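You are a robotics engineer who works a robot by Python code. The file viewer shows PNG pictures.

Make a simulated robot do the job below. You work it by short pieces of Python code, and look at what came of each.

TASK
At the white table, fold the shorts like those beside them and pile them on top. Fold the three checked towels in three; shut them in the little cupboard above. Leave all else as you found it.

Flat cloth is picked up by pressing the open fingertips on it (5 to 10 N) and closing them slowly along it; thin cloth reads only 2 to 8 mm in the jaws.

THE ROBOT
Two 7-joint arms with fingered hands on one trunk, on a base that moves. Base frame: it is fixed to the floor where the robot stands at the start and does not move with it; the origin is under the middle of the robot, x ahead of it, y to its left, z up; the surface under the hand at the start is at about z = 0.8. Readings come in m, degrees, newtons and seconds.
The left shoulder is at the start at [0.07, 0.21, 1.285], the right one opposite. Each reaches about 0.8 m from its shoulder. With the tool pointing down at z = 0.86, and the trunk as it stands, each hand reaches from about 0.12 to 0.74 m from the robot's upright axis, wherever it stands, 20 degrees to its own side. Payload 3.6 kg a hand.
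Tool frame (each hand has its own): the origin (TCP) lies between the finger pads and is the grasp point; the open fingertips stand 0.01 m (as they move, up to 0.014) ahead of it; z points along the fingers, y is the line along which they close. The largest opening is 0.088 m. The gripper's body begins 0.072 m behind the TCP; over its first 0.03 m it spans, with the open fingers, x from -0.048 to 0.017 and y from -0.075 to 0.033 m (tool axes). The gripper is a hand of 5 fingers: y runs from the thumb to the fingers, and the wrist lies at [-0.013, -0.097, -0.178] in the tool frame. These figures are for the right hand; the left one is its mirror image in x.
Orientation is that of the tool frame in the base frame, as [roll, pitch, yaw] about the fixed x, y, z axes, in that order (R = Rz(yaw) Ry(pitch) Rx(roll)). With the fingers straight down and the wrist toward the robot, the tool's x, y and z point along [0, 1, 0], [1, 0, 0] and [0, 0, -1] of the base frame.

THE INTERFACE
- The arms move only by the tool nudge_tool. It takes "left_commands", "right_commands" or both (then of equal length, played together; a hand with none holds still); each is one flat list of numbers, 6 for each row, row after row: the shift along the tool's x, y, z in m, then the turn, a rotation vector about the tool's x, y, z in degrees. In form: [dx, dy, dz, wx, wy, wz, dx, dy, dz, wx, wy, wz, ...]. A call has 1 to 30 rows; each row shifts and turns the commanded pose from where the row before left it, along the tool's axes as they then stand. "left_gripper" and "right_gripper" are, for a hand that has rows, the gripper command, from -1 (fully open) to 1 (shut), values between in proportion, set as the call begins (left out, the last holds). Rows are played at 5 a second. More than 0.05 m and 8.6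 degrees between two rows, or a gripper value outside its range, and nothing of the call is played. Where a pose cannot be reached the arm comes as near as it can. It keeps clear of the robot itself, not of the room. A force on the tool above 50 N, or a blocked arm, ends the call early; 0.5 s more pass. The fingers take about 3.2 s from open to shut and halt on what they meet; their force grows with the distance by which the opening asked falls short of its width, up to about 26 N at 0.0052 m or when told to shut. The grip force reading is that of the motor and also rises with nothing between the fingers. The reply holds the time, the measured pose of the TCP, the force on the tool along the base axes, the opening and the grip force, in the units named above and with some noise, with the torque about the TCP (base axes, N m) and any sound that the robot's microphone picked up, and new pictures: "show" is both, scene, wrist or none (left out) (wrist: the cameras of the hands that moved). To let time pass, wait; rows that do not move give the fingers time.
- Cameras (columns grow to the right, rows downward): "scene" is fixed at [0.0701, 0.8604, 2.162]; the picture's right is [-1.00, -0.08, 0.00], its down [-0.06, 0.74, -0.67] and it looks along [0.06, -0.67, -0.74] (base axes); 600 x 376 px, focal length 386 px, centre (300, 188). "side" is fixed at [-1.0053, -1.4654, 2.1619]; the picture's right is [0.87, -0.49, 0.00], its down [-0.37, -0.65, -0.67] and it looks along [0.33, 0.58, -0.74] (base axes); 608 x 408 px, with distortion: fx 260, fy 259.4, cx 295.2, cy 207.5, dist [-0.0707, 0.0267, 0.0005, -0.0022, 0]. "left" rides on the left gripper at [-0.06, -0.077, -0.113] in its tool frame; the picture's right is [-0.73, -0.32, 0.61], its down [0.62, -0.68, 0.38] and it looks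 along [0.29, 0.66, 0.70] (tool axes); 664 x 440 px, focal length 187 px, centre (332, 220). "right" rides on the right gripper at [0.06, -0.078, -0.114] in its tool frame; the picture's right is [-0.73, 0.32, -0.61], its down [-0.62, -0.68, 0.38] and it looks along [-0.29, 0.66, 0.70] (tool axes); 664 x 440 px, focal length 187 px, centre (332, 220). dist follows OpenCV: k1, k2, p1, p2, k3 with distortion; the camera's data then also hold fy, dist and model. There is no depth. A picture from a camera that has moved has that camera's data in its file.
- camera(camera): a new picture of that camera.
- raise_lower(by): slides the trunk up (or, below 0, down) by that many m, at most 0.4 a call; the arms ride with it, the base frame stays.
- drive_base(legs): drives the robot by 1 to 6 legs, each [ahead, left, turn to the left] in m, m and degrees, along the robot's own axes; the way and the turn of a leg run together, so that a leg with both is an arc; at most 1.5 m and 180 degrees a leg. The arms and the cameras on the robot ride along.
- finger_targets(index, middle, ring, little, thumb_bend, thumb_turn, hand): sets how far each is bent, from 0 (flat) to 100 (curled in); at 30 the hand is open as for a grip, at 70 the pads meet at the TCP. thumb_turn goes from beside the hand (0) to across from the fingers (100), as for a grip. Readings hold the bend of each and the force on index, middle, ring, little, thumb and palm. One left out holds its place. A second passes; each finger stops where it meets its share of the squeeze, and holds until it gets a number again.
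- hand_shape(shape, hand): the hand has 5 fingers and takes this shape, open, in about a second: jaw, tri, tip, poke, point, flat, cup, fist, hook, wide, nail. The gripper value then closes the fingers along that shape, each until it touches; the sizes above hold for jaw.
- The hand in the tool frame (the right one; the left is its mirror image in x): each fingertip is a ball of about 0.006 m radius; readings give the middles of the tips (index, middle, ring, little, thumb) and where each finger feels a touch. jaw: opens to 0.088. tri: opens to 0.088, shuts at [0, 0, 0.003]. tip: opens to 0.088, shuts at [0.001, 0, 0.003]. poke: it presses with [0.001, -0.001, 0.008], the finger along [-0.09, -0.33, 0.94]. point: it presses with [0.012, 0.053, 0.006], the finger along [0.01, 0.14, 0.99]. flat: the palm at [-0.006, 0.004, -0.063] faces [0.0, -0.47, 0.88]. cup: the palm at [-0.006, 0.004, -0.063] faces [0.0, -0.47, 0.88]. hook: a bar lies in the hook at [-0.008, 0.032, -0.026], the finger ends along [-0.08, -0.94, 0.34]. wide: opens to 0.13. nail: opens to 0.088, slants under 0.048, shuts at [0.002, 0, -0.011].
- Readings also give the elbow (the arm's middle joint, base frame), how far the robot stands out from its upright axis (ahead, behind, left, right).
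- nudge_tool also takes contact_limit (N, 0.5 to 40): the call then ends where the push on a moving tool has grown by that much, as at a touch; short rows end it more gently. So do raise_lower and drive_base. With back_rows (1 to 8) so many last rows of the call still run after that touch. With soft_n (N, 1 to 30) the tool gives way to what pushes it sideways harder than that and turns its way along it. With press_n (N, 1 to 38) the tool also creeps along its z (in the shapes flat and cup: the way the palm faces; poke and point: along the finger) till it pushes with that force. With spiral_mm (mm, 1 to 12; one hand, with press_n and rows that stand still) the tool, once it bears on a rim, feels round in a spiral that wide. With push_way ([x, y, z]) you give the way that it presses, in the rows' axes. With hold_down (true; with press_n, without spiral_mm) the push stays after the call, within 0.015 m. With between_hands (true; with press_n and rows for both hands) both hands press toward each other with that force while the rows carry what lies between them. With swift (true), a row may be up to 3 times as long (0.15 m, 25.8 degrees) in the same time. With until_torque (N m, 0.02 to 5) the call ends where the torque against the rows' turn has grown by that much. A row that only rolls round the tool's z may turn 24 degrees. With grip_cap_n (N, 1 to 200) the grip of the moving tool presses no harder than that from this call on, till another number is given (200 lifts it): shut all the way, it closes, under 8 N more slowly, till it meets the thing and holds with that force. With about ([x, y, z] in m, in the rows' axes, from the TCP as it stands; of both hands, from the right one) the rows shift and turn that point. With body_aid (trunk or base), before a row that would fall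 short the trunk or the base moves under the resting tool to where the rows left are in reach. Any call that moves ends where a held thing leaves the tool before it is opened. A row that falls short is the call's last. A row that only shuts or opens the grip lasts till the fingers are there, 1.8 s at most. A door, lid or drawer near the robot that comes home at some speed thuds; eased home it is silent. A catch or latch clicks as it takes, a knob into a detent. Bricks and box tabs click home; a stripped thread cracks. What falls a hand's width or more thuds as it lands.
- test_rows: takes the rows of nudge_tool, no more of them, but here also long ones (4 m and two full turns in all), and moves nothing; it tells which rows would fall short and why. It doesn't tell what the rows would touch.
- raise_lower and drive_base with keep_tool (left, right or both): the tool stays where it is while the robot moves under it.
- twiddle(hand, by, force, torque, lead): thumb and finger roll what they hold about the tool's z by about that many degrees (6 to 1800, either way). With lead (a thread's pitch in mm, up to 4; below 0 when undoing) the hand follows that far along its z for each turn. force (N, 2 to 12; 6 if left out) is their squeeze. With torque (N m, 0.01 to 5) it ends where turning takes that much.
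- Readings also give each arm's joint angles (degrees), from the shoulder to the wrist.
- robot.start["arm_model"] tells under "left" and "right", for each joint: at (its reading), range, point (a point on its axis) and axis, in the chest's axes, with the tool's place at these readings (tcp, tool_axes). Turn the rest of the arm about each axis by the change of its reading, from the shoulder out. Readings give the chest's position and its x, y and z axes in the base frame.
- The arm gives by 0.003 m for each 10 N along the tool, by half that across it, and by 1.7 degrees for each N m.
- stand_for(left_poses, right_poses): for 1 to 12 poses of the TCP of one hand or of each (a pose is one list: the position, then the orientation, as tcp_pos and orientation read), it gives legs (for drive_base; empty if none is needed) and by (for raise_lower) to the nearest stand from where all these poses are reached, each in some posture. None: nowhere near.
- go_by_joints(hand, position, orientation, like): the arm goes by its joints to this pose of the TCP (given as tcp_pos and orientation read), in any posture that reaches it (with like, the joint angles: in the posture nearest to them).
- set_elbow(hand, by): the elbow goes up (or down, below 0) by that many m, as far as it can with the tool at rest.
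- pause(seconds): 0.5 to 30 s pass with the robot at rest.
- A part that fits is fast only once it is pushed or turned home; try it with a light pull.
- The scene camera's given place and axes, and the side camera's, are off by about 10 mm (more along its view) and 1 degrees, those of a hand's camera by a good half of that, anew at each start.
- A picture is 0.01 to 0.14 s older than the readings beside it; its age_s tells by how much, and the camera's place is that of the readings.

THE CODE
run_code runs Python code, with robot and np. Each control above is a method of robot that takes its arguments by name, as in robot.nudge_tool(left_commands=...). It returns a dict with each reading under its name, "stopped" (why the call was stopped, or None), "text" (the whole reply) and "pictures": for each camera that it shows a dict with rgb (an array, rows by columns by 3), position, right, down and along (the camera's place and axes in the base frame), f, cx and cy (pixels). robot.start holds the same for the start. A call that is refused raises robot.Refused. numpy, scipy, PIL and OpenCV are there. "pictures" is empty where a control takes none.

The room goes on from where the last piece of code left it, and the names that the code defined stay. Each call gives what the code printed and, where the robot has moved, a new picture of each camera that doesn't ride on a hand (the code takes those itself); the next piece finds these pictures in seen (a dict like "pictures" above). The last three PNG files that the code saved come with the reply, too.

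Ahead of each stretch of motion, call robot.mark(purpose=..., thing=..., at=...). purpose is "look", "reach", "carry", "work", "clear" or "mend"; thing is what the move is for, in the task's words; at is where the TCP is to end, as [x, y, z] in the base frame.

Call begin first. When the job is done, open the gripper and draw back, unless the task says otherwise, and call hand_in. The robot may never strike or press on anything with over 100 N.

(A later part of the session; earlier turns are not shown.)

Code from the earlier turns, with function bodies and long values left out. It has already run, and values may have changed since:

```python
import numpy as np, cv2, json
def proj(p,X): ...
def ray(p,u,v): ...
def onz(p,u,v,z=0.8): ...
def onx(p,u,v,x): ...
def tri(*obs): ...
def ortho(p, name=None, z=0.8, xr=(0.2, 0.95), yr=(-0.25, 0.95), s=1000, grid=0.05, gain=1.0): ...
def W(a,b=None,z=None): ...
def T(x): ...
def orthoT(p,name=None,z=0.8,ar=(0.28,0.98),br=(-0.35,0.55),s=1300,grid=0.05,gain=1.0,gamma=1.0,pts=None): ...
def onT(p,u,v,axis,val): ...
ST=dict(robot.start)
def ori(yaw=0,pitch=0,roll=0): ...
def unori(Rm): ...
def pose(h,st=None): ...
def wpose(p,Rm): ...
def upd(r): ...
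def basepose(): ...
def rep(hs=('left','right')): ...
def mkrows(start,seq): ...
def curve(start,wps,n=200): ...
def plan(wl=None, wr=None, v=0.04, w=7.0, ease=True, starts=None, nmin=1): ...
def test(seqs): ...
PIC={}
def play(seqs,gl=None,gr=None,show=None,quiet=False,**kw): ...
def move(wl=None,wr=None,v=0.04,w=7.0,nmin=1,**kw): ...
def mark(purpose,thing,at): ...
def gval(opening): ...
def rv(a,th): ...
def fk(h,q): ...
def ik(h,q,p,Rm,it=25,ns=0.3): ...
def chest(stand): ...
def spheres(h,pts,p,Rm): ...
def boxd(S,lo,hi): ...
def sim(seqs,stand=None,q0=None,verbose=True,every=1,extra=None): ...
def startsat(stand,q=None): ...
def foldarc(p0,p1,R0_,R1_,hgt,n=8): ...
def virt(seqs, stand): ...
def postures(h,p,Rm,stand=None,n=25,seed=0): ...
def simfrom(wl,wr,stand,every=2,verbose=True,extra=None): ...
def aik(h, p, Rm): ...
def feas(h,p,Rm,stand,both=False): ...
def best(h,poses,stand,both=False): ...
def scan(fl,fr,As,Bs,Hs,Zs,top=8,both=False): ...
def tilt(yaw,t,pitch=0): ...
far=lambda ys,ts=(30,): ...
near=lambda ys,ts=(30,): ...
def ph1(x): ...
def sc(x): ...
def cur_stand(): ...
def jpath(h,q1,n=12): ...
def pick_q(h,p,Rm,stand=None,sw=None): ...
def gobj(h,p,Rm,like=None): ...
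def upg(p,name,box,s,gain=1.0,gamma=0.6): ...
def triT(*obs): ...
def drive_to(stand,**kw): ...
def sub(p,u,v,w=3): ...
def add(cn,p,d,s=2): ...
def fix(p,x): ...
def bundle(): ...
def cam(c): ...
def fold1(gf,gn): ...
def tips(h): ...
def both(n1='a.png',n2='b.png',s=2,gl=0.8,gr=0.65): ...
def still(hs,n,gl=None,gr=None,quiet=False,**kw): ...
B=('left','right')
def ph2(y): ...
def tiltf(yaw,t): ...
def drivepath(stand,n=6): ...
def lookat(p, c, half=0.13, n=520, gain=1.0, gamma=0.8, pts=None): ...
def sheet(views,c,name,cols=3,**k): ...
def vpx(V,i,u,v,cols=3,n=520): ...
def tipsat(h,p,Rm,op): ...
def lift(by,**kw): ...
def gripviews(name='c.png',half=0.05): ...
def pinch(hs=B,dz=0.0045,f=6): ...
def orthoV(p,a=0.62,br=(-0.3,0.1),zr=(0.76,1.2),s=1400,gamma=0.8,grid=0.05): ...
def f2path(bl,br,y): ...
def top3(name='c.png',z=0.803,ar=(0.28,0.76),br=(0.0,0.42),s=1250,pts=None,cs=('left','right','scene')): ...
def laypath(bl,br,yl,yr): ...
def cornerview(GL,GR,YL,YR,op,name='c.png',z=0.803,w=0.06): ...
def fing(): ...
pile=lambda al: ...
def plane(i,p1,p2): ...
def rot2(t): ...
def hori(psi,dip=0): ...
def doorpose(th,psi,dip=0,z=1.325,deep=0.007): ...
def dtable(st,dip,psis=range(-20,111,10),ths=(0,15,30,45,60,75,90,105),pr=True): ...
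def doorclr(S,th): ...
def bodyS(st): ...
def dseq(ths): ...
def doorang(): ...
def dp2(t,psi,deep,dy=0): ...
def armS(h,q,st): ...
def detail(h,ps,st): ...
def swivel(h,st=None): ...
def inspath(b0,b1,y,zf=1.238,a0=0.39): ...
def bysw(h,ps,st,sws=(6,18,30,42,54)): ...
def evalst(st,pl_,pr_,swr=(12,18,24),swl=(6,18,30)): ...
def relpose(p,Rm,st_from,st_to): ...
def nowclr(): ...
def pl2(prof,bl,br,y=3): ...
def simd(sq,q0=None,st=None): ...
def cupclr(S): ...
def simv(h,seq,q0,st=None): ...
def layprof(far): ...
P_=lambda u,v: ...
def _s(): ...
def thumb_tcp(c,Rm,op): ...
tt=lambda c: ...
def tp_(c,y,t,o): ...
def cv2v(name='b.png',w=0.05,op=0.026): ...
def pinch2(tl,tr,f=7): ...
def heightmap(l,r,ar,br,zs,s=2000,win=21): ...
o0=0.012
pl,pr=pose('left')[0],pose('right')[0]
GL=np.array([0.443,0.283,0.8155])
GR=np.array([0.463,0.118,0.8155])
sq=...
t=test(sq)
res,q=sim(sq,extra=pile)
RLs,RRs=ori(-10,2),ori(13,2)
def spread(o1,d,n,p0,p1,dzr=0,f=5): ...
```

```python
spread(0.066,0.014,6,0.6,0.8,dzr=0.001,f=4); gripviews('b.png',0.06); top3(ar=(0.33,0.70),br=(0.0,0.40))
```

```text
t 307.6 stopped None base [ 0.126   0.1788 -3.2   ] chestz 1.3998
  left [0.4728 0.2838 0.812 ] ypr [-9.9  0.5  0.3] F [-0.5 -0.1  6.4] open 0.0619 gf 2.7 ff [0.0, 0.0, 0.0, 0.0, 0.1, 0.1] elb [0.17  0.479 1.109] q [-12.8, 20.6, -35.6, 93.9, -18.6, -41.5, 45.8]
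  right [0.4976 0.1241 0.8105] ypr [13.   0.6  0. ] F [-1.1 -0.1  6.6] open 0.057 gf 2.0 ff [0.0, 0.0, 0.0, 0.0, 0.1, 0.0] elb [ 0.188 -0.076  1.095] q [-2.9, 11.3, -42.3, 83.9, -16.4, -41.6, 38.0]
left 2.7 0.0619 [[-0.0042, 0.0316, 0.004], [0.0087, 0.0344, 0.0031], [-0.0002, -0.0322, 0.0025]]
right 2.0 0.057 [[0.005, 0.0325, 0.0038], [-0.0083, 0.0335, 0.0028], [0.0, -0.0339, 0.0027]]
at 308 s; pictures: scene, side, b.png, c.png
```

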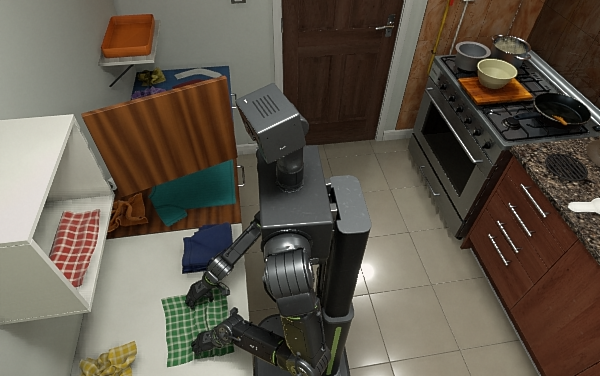

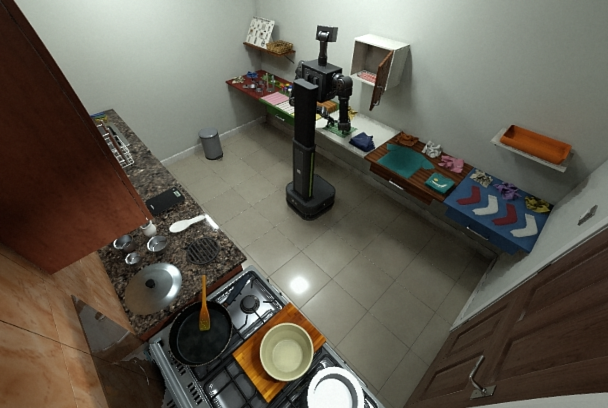

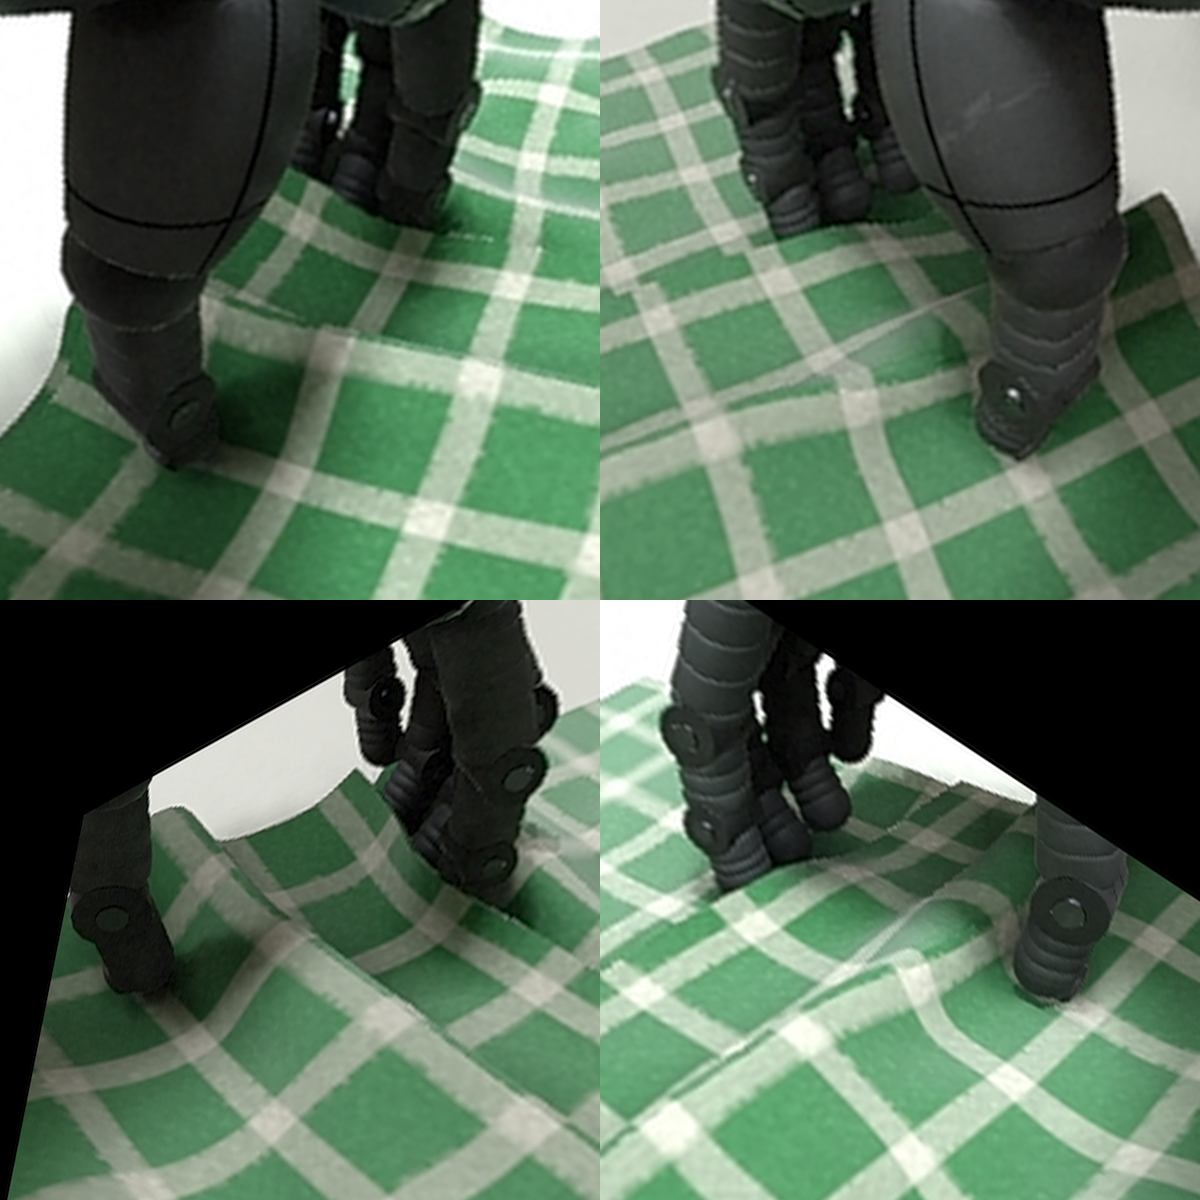

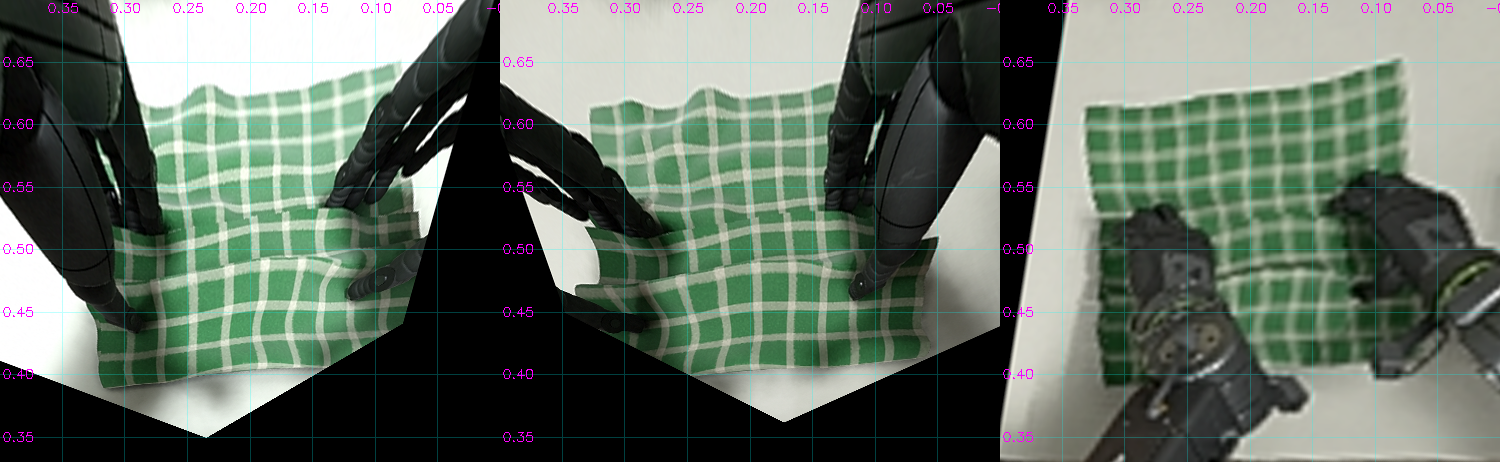

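```python
pl,pr=pose('left')[0],pose('right')[0]; n=5
sq={'left':[(pl+np.array([0.014*k/n,0,0.0005]),ori(-10,0.8)) for k in range(1,n+1)],'right':[(pr+np.array([0.008*k/n,0,0.0005]),ori(13,0.8)) for k in range(1,n+1)]}
play(sq,gl=gval(0.087),gr=gval(0.073),press_n=3,quiet=True); fing()
pl,pr=pose('left')[0],pose('right')[0]
mark('reach','green checked towel',[0.61,0.2,0.815])
move([(pl+[0.004,0.002,0.03],ori(-10,1))],[(pr+[0.004,-0.002,0.03],ori(13,1))],v=0.022,quiet=True)
top3(ar=(0.33,0.70),br=(0.0,0.40))
l,r=PIC['left'],PIC['right']
ar=(0.40,0.66); br=(0.05,0.35)
Hm,Cf=heightmap(l,r,ar,br,np.arange(0.796,0.826,0.001),win=15)
bs=np.arange(0.32,0.06,-0.02); print('b   ',bs.round(3))
for a in np.arange(0.65,0.405,-0.01):
    i=int((ar[1]-a)*2000); print('%.2f'%a,' '.join(('%4d'%round((Hm[i,int((br[1]-b)*2000)]-0.8)*1000) if Cf[i,int((br[1]-b)*2000)]>0.6 else '   .') for b in bs))
```

```text
left 0.0 0.0864 [[-0.0046, 0.0485, 0.0026], [0.0094, 0.0502, 0.0038], [-0.0006, -0.0501, 0.0012]]
right 2.1 0.0759 [[0.0051, 0.0428, 0.004], [-0.0089, 0.0441, 0.0033], [-0.0006, -0.044, 0.0023]]
b    [0.32 0.3  0.28 0.26 0.24 0.22 0.2  0.18 0.16 0.14 0.12 0.1  0.08]
0.65    .    .    .   -4   -2    4   -1    0    1    .    .    .    .
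0.64    .    .    2    2   -1    5    5    7    8    0    .    .    .
0.63    .    .   -1    8    0    3   -1   13   14    0    9    .    .
0.62    .    .    0   10    5    0    0   -1    7   -1    .   22    .
0.61    .    .    .    3    2   -1    0   25    1   -1    .    .    .
0.60   -4    .    7    4    6   -1   19   25   20   -2    .    .    .
0.59    .    .    .    0    7    1    2    0   -2   -1   23   -1    .
0.58   -4    .    .   -2   -1    1    0    0    3   -1    0    0    .
0.57   -3    .   -1   -2   -2   -2   -2   -1   -1   -1    1    0   11
0.56   -2    0    2   -2   -2   -1   -2   -2    0    0    1    0    .
0.55   -2   -1    2    1    0    1   -2   -2    0    1    1    0    .
0.54   -2   -2   -1    1    2    2   -2   -1    0    5   18    0    .
0.53   -2   -3   -3   -1   19    1    1    0    0    2    5    3    .
0.52    2    1    0    0    3    1    1    0    0    0    3    2    .
0.51    1   -1   -1   -1    1    0   -1    0   -1    0    2    2    .
0.50    2   -1   -1   -1    0    0    0    0    1    2    6    .   14
0.49    .   -1   -2   -1    1    2    7    6    7    7    8    .    .
0.48    .    1    2    3   19    9    8    6    7    4    3    .    .
0.47    .    7    8    9    8    4    3    3    4    1    2    2    3
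0.46    .    5    5    4    5    3    4   -2    1    1   -4    2    4
0.45    1    1    0    1    3    3    3    0    0    1    1    1    2
0.44    .   -1   -1    0    1    3    2    2    2    0    0    .    .
0.43    .   -1    0    0    1    2    4    3    4    1    .    .    .
0.42    .    .    .    3    4    5    9   10    6    4    .    .    .
0.41    .    .    .    .    8   10   12    6    .    .    .    .    .
at 311 s; pictures: scene, side, c.png
```

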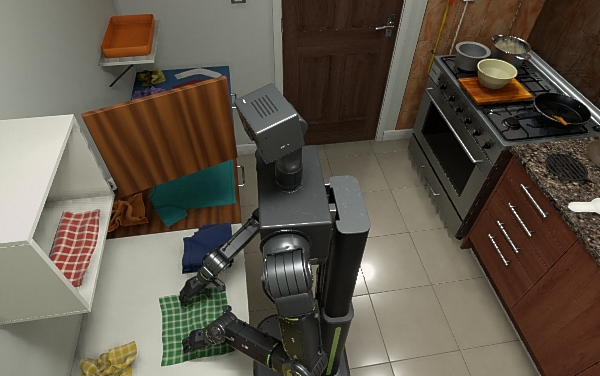

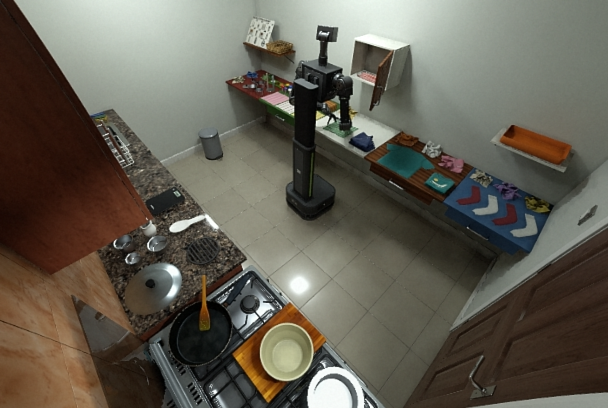

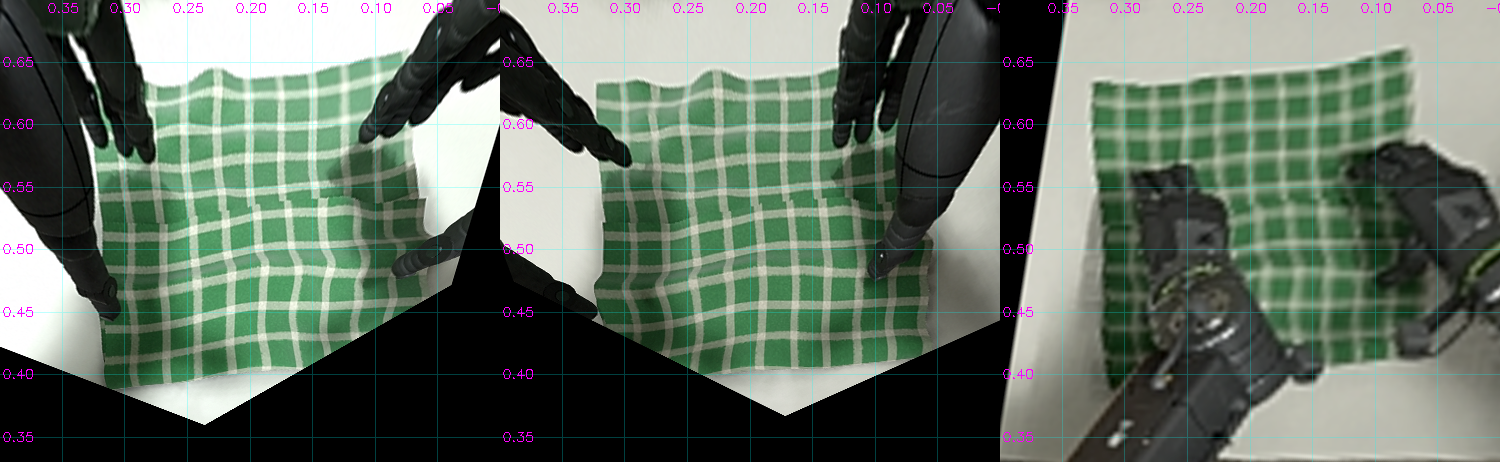

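```python
op=0.034; YL,YR=-18,12
GL=np.array([0.6115,0.303,0.819]); GR=np.array([0.632,0.099,0.819])
sq=plan([(GL+[-0.012,0,0.02],ori(YL,1)),(GL,ori(YL,1))],[(GR+[-0.012,0,0.02],ori(YR,1)),(GR,ori(YR,1))],v=0.018,w=6); t=test(sq); print(len(sq['left']),t[:60]); res,q=sim(sq,extra=pile); o,q=simd(sq)
if t.startswith('every') and o[:,[2,7,4,9]].min()>0.012:
    play(sq,gl=gval(op),gr=gval(op)); fing(); cv2v(op=op); gripviews('c.png',0.05)
```

```text
9 every row is in reach
left fingertips at the last pose, as n
 err 0.000 margin 34 arms 0.045 cup 0.206 body 0.055 table 0.078 extra 0.060 | qL [ 14.  26. -47.  74.   9. -33.  34.] qR [ 23.  11. -54.  61.   1. -36.  41.]
left err 0.000 margin 35 door 0.437 (elbow 0.519) cup 0.229
right err 0.000 margin 34 door 0.064 (elbow 0.064) cup 0.216
t 313.1 stopped None base [ 0.1261  0.1788 -3.2   ] chestz 1.3997
  left [0.6119 0.3033 0.8192] ypr [-17.7   1.3  -0.1] F [-0.1  0.   0. ] open 0.035 gf 0.3 ff [0.0, 0.1, 0.0, 0.0, 0.0, 0.1] elb [0.29  0.483 1.12 ] q [11.2, 23.0, -41.2, 74.6, 8.3, -34.1, 27.9]
  right [0.6318 0.0993 0.8188] ypr [12.1  1.   0.1] F [ 0.2 -0.8  0.7] open 0.0339 gf 0.1 ff [0.1, 0.0, 0.0, 0.0, 0.1, 0.0] elb [ 0.298 -0.059  1.114] q [17.6, 6.8, -40.5, 61.4, -0.8, -36.2, 28.6]
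left 0.3 0.035 [[-0.0055, 0.0224, 0.0037], [0.0077, 0.0229, 0.0035], [0.0006, -0.024, 0.0013]]
right 0.1 0.0339 [[0.0056, 0.0236, 0.0027], [-0.0089, 0.0235, 0.0044], [0.0003, -0.0243, 0.002]]
at 313 s; pictures: scene, side, b.png, c.png
```

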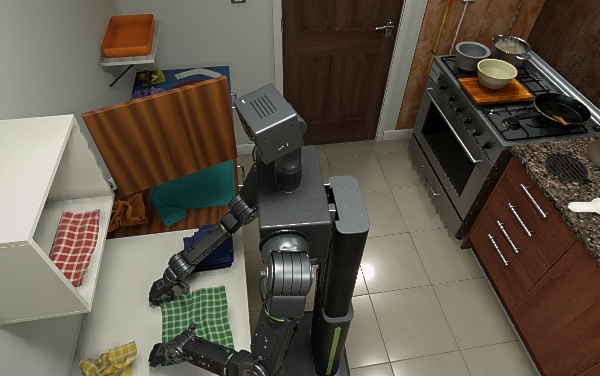

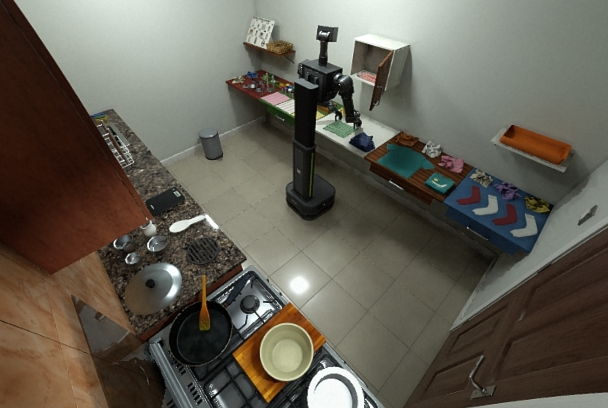

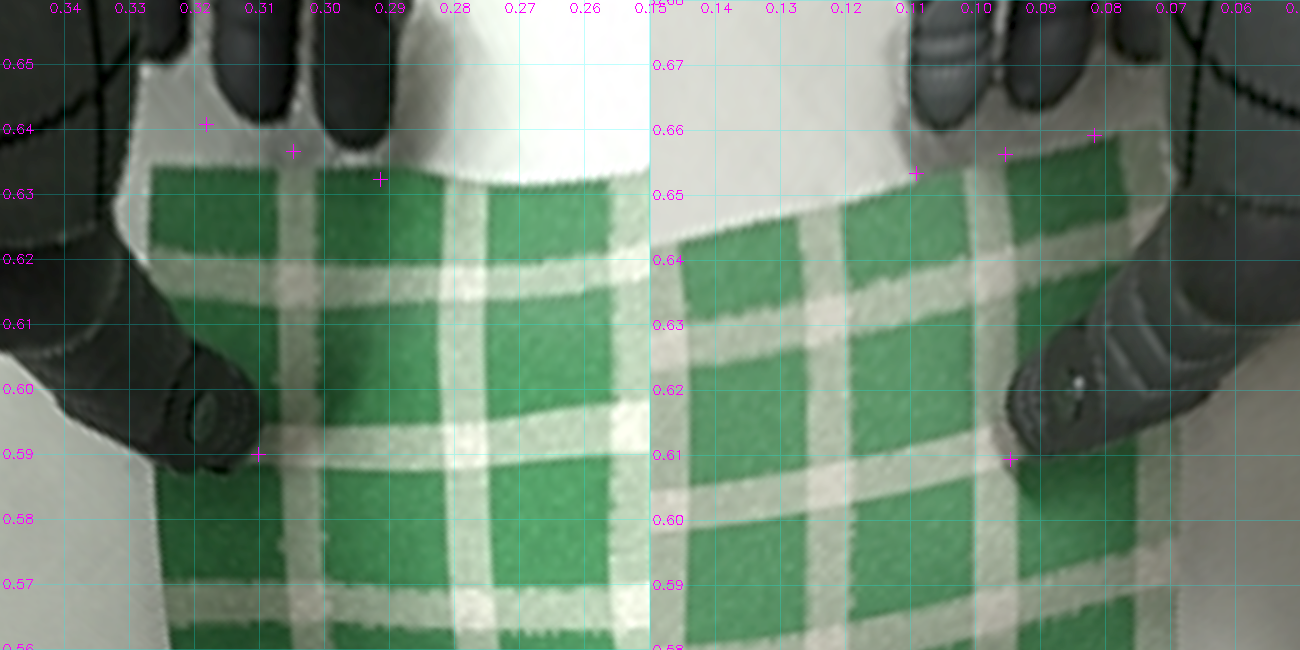

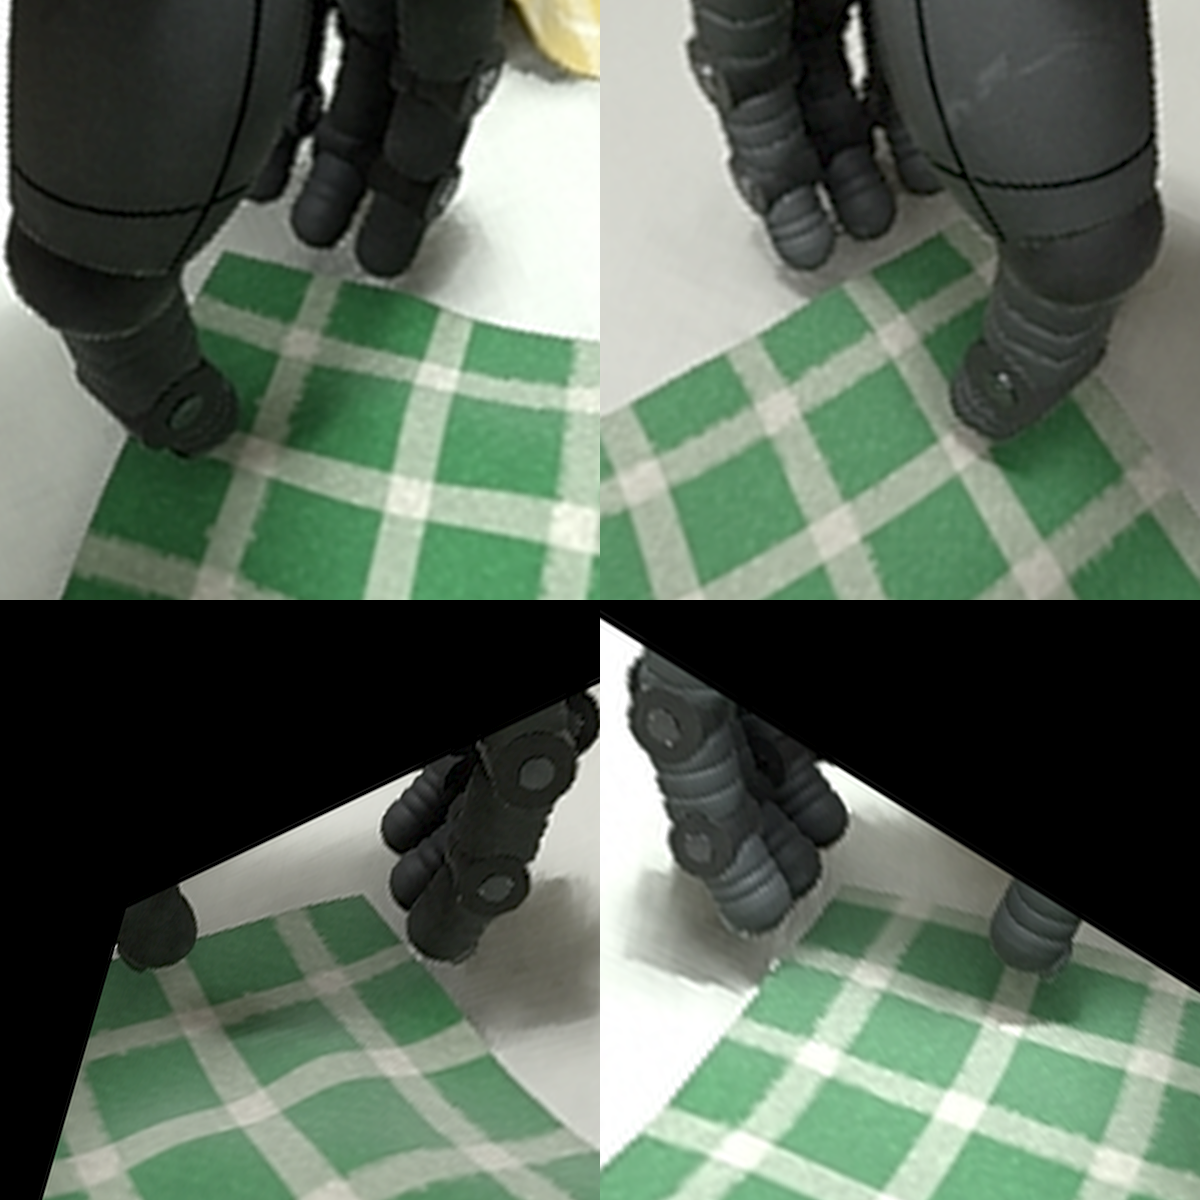

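```python
pinch2([0.6145,0.3045,0.812],[0.6315,0.0965,0.8113],f=6); gripviews('c.png',0.05)
```

```text
[('left', np.float64(0.8115), 15.8), ('right', np.float64(0.8096), 13.5)]
t 317.2 stopped None base [ 0.1261  0.1789 -3.2   ] chestz 1.3998
  left [0.6143 0.3045 0.8123] ypr [-17.7   1.4  -0.1] F [ 0.1 -0.1  6.6] open 0.0 gf 8.0 ff [0.0, 0.0, 0.0, 0.0, 0.0, 0.1] elb [0.295 0.478 1.12 ] q [12.1, 22.1, -41.4, 71.6, 8.7, -32.2, 27.3]
  right [0.6324 0.0976 0.8114] ypr [12.1  1.3  0.2] F [0.3 0.2 7.3] open 0.0 gf 7.5 ff [0.0, 0.0, 0.0, 0.0, 0.0, 0.0] elb [ 0.301 -0.055  1.115] q [18.2, 6.1, -40.4, 58.2, -0.9, -33.7, 28.5]
left 8.0 0.0 [[-0.0047, 0.0027, 0.0041], [0.0091, 0.0018, 0.0049], [-0.0008, -0.0089, 0.0031]]
right 7.5 0.0 [[0.005, 0.0034, 0.0042], [-0.0101, 0.0044, 0.0039], [0.0003, -0.0073, 0.0023]]
at 317 s; pictures: scene, side, c.png
```

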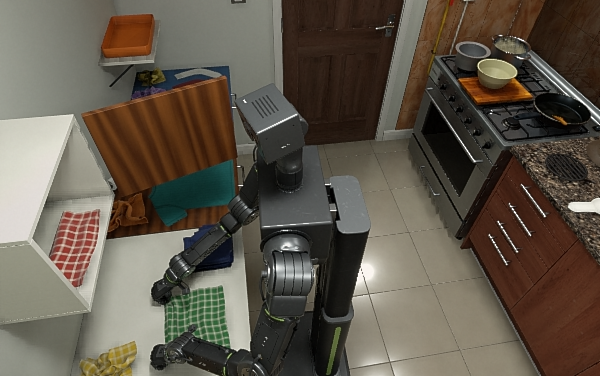

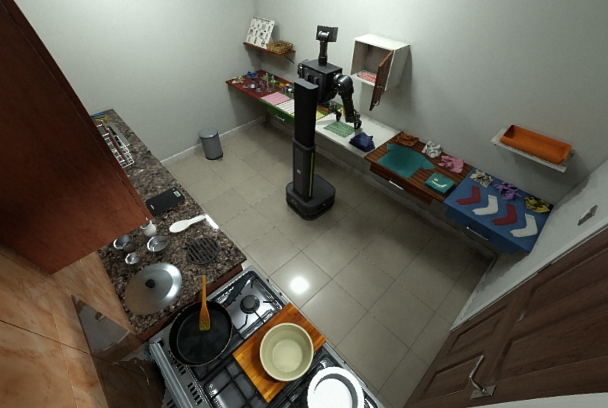

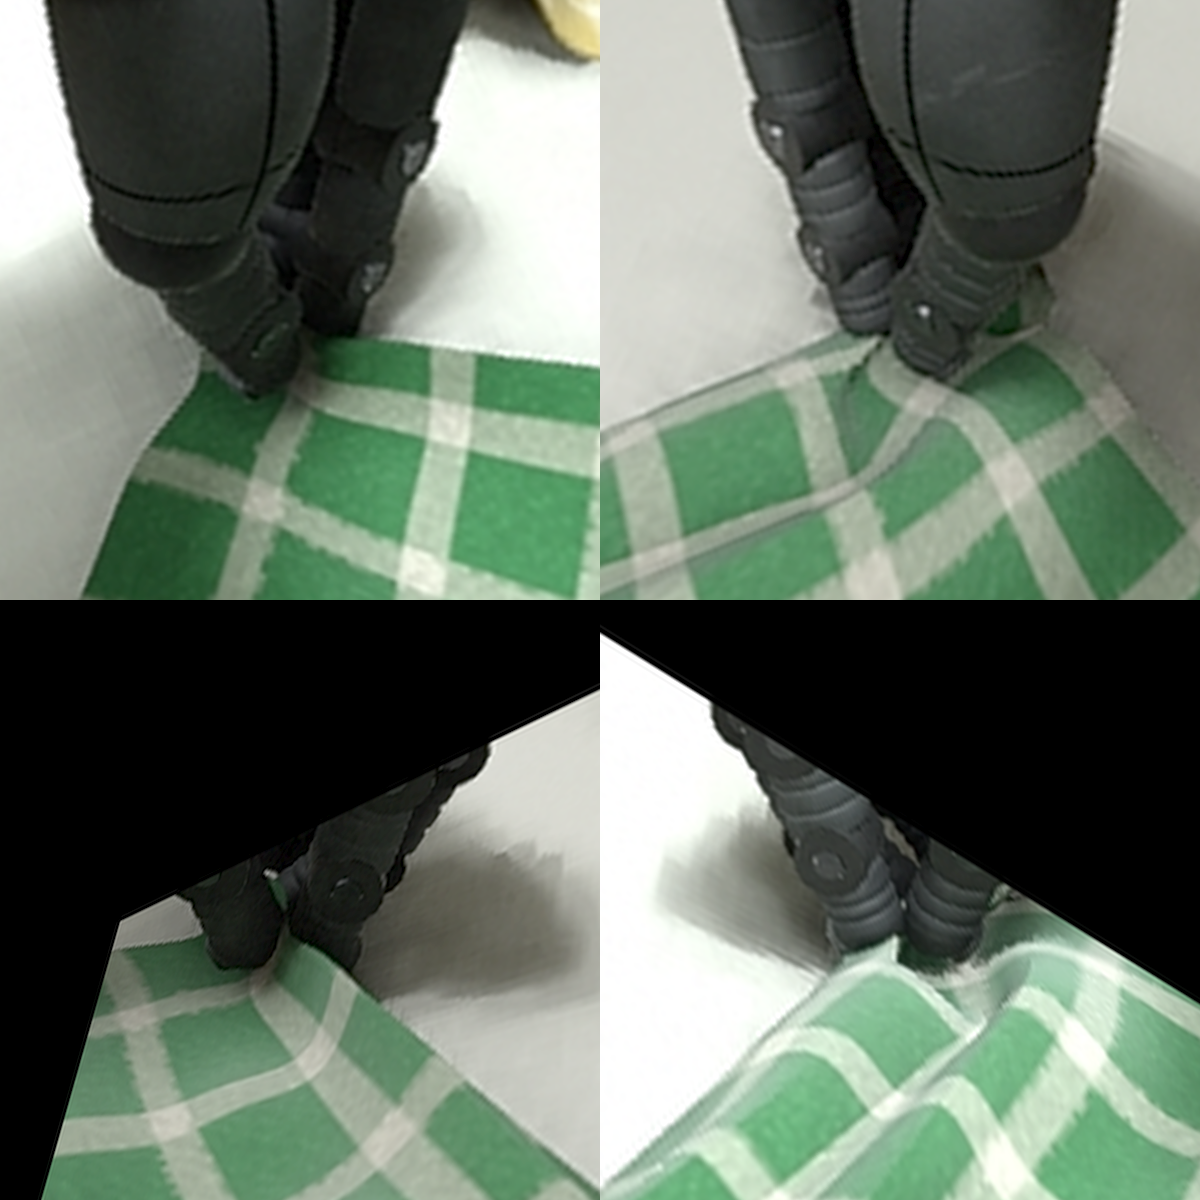

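```python
mark('work','green checked towel',[0.43,0.195,0.83])
move([([0.603,0.303,0.842],tiltf(YL,5))],[([0.621,0.097,0.842],tiltf(YR,5))],v=0.018,quiet=True); fing(); gripviews('c.png',0.06); top3('b.png',ar=(0.33,0.70),br=(0.0,0.40))
```

```text
left 7.8 0.0 [[-0.0047, 0.0027, 0.0041], [0.0091, 0.0018, 0.0049], [-0.0008, -0.0079, 0.0034]]
right 7.6 0.0 [[0.005, 0.0034, 0.0042], [-0.008, 0.0019, 0.004], [0.0002, -0.0072, 0.0024]]
at 319 s; pictures: scene, side, c.png, b.png
```

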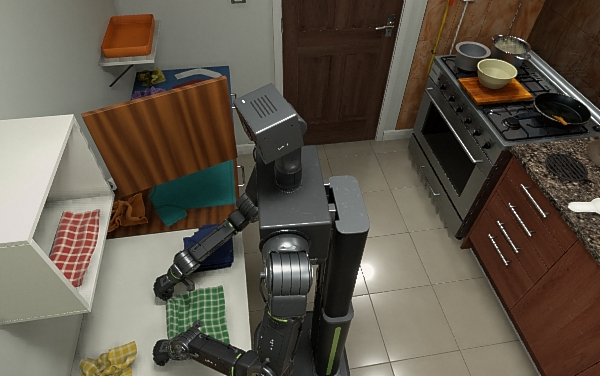

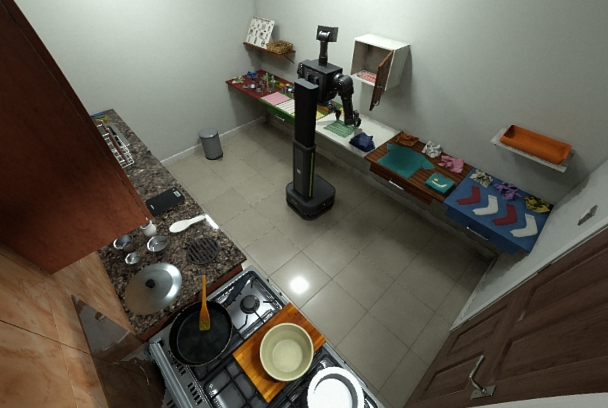

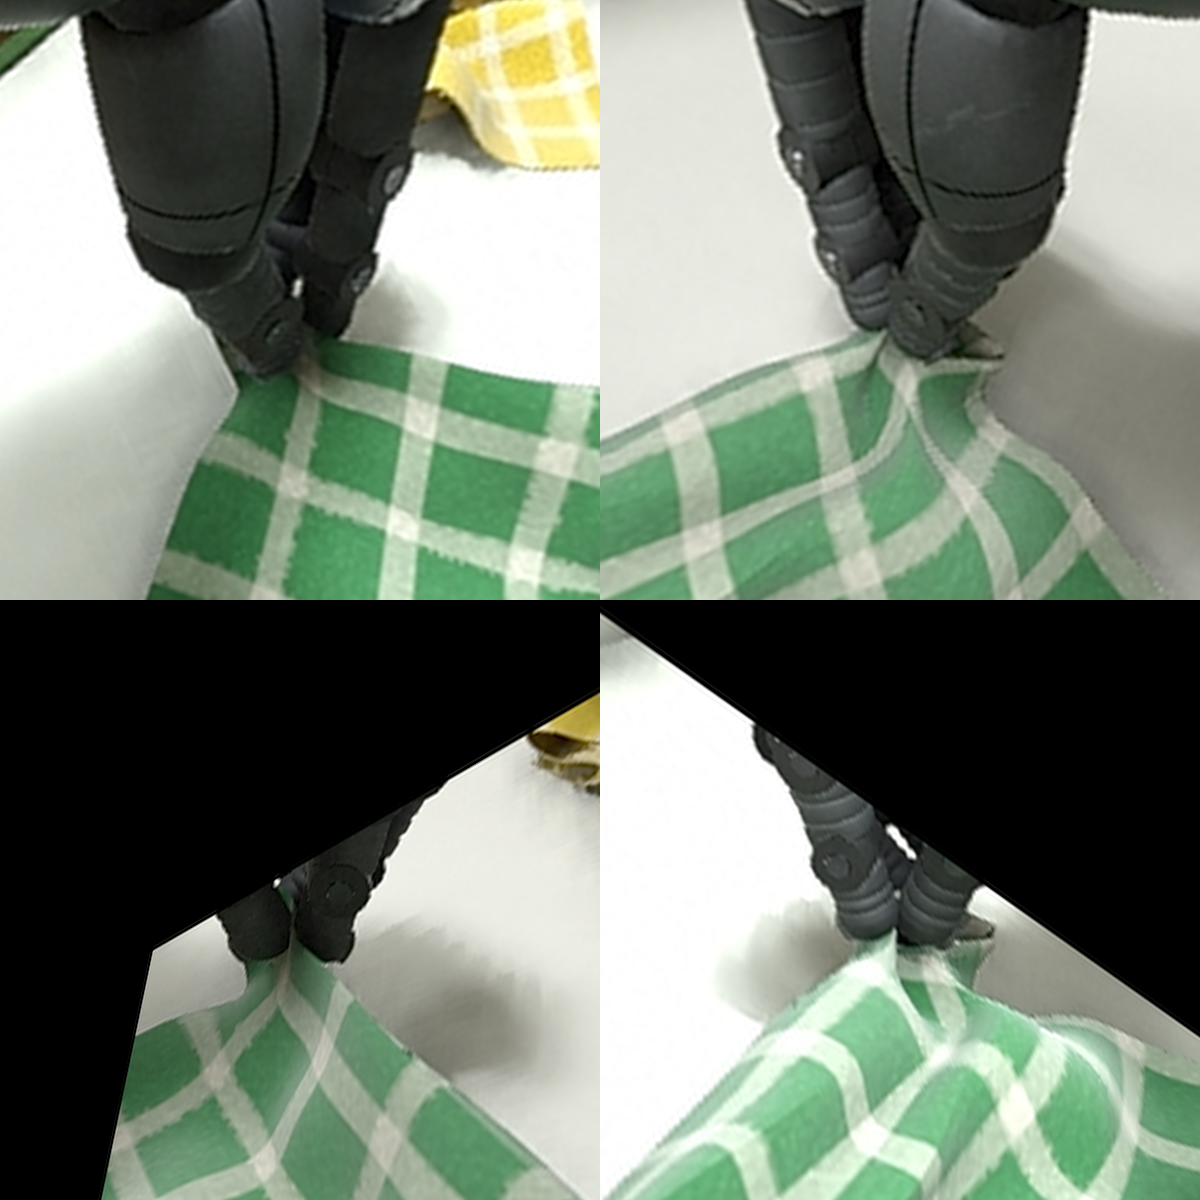

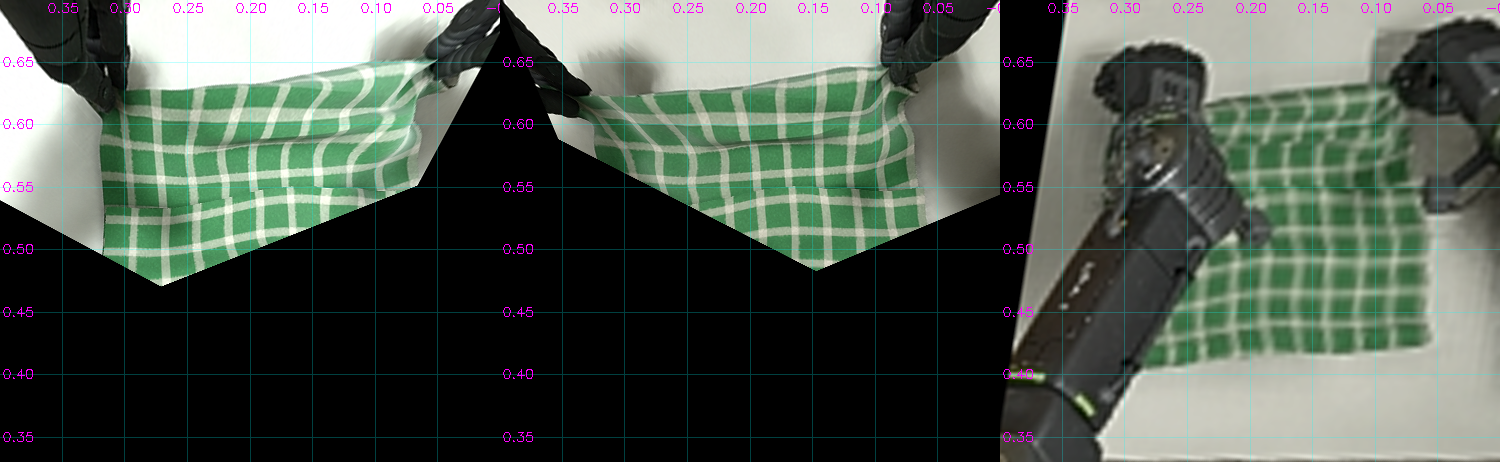

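```python
prof=[(0.575,0.88,10,0.2),(0.525,0.898,18,0.5),(0.465,0.875,29,0.8),(0.421,0.829,38,1)]
wl=[([a,0.303-0.011*k,z],tiltf(YL,t)) for a,z,t,k in prof]; wr=[([a+0.019,0.097-0.011*k,z-0.002],tiltf(YR,t)) for a,z,t,k in prof]
sq=plan(wl,wr,v=0.026,w=6); t=test(sq); print(len(sq['left']),t[:60]); res,q=sim(sq,extra=pile); o,q=simd(sq)
if t.startswith('every') and o[:,[2,7,4,9]].min()>0.012:
    play(sq); fing(); top3(ar=(0.33,0.66),br=(0.0,0.40),cs=('scene',),z=0.812,s=2000); gripviews('b.png',0.07)
```

```text
11 every row is in reach
left fingertips at the last pose, as n
 err 0.000 margin 29 arms 0.092 cup 0.217 body 0.056 table 0.044 extra 0.039 | qL [ -15.   30.  -59.   82. -100.  -52.  118.] qR [ -9.  23. -62.  78. -98. -50. 118.]
left err 0.000 margin 29 door 0.438 (elbow 0.518) cup 0.238
right err 0.000 margin 31 door 0.082 (elbow 0.082) cup 0.228
t 322.4 stopped None base [ 0.1261  0.1788 -3.2   ] chestz 1.3998
  left [0.4205 0.2929 0.8283] ypr [-22.4  36.   13.6] F [-1.4 -0.7 -0.3] open 0.0 gf 8.0 ff [0.1, 0.0, 0.0, 0.0, 0.0, 0.1] elb [0.116 0.493 1.126] q [-23.7, 23.2, -43.2, 81.9, -114.3, -42.8, 122.2]
  right [0.4396 0.0868 0.8279] ypr [14.7 36.8 -9.1] F [1.6 0.8 1.6] open 0.0 gf 7.4 ff [0.0, 0.0, 0.0, 0.0, 0.0, 0.1] elb [ 0.104 -0.097  1.109] q [-18.9, 16.3, -43.9, 78.0, -114.7, -39.2, 122.1]
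left 8.0 0.0 [[-0.0047, 0.0027, 0.0041], [0.0087, 0.0008, 0.0036], [-0.0008, -0.0079, 0.0034]]
right 7.4 0.0 [[0.005, 0.0034, 0.0042], [-0.0091, 0.0026, 0.0036], [0.0002, -0.0072, 0.0024]]
at 322 s; pictures: scene, side, c.png, b.png
```

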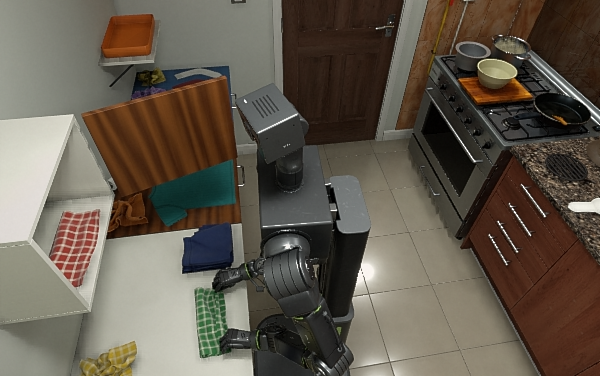

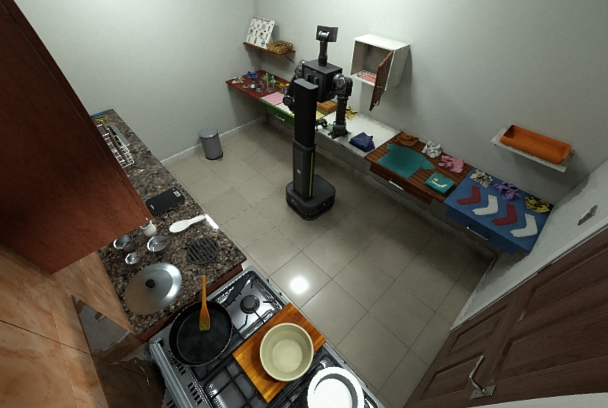

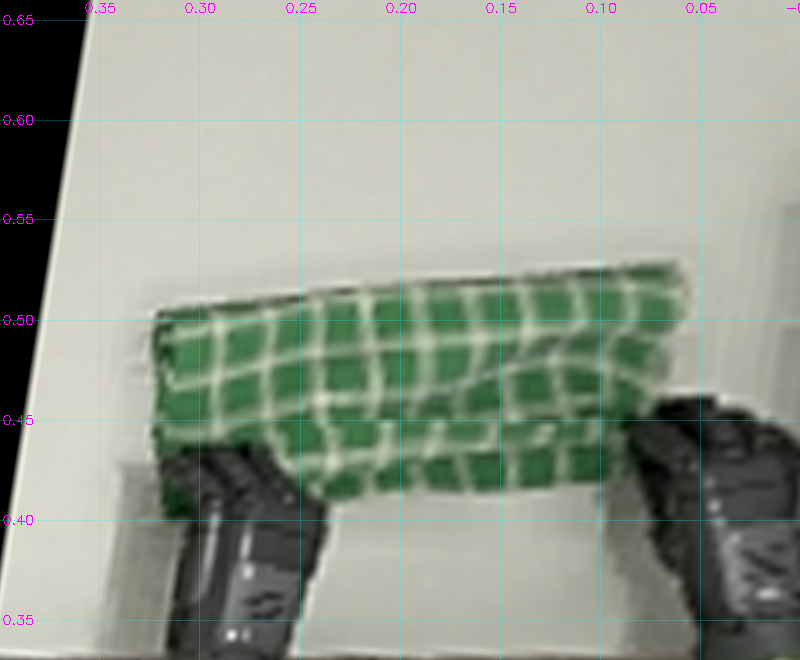

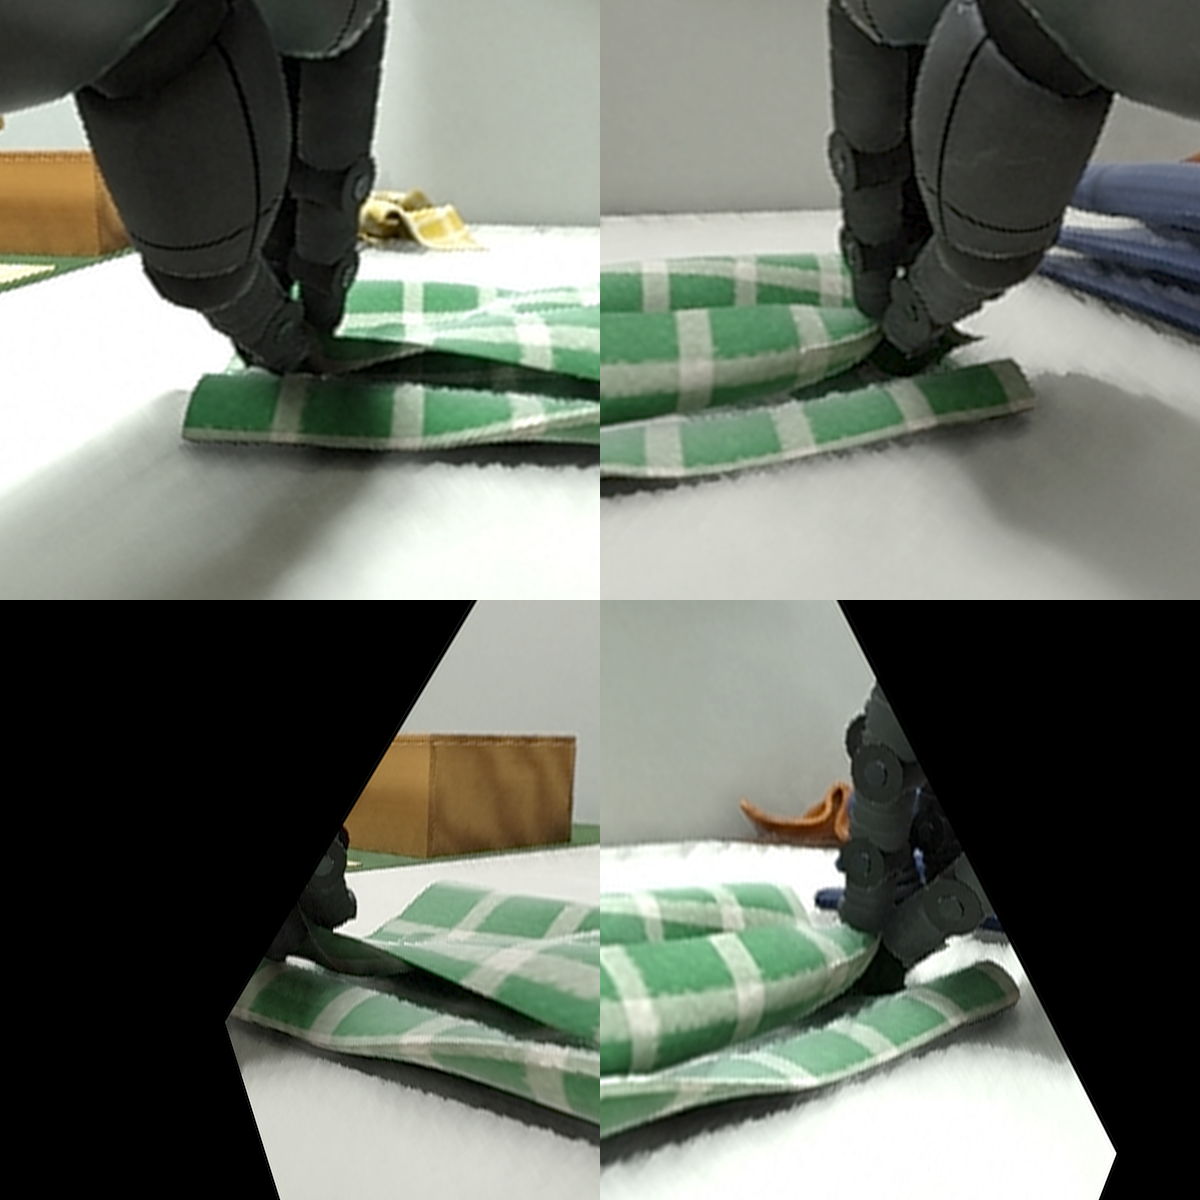

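```python
import inspect
rep(B); fing()
top3('c.png',z=0.812,ar=(0.33,0.62),br=(0.0,0.38),s=1700)
gripviews('b.png',0.06)
```

```text
t 322.4 stopped None base [ 0.1261  0.1788 -3.2   ] chestz 1.3998
  left [0.4205 0.2929 0.8283] ypr [-22.4  36.   13.6] F [-1.4 -0.7 -0.3] open 0.0 gf 8.0 ff [0.1, 0.0, 0.0, 0.0, 0.0, 0.1] elb [0.116 0.493 1.126] q [-23.7, 23.2, -43.2, 81.9, -114.3, -42.8, 122.2]
  right [0.4396 0.0868 0.8279] ypr [14.7 36.8 -9.1] F [1.6 0.8 1.6] open 0.0 gf 7.4 ff [0.0, 0.0, 0.0, 0.0, 0.0, 0.1] elb [ 0.104 -0.097  1.109] q [-18.9, 16.3, -43.9, 78.0, -114.7, -39.2, 122.1]
left 8.0 0.0 [[-0.0047, 0.0027, 0.0041], [0.0087, 0.0008, 0.0036], [-0.0008, -0.0079, 0.0034]]
right 7.4 0.0 [[0.005, 0.0034, 0.0042], [-0.0091, 0.0026, 0.0036], [0.0002, -0.0072, 0.0024]]
at 322 s; pictures: c.png, b.png
```

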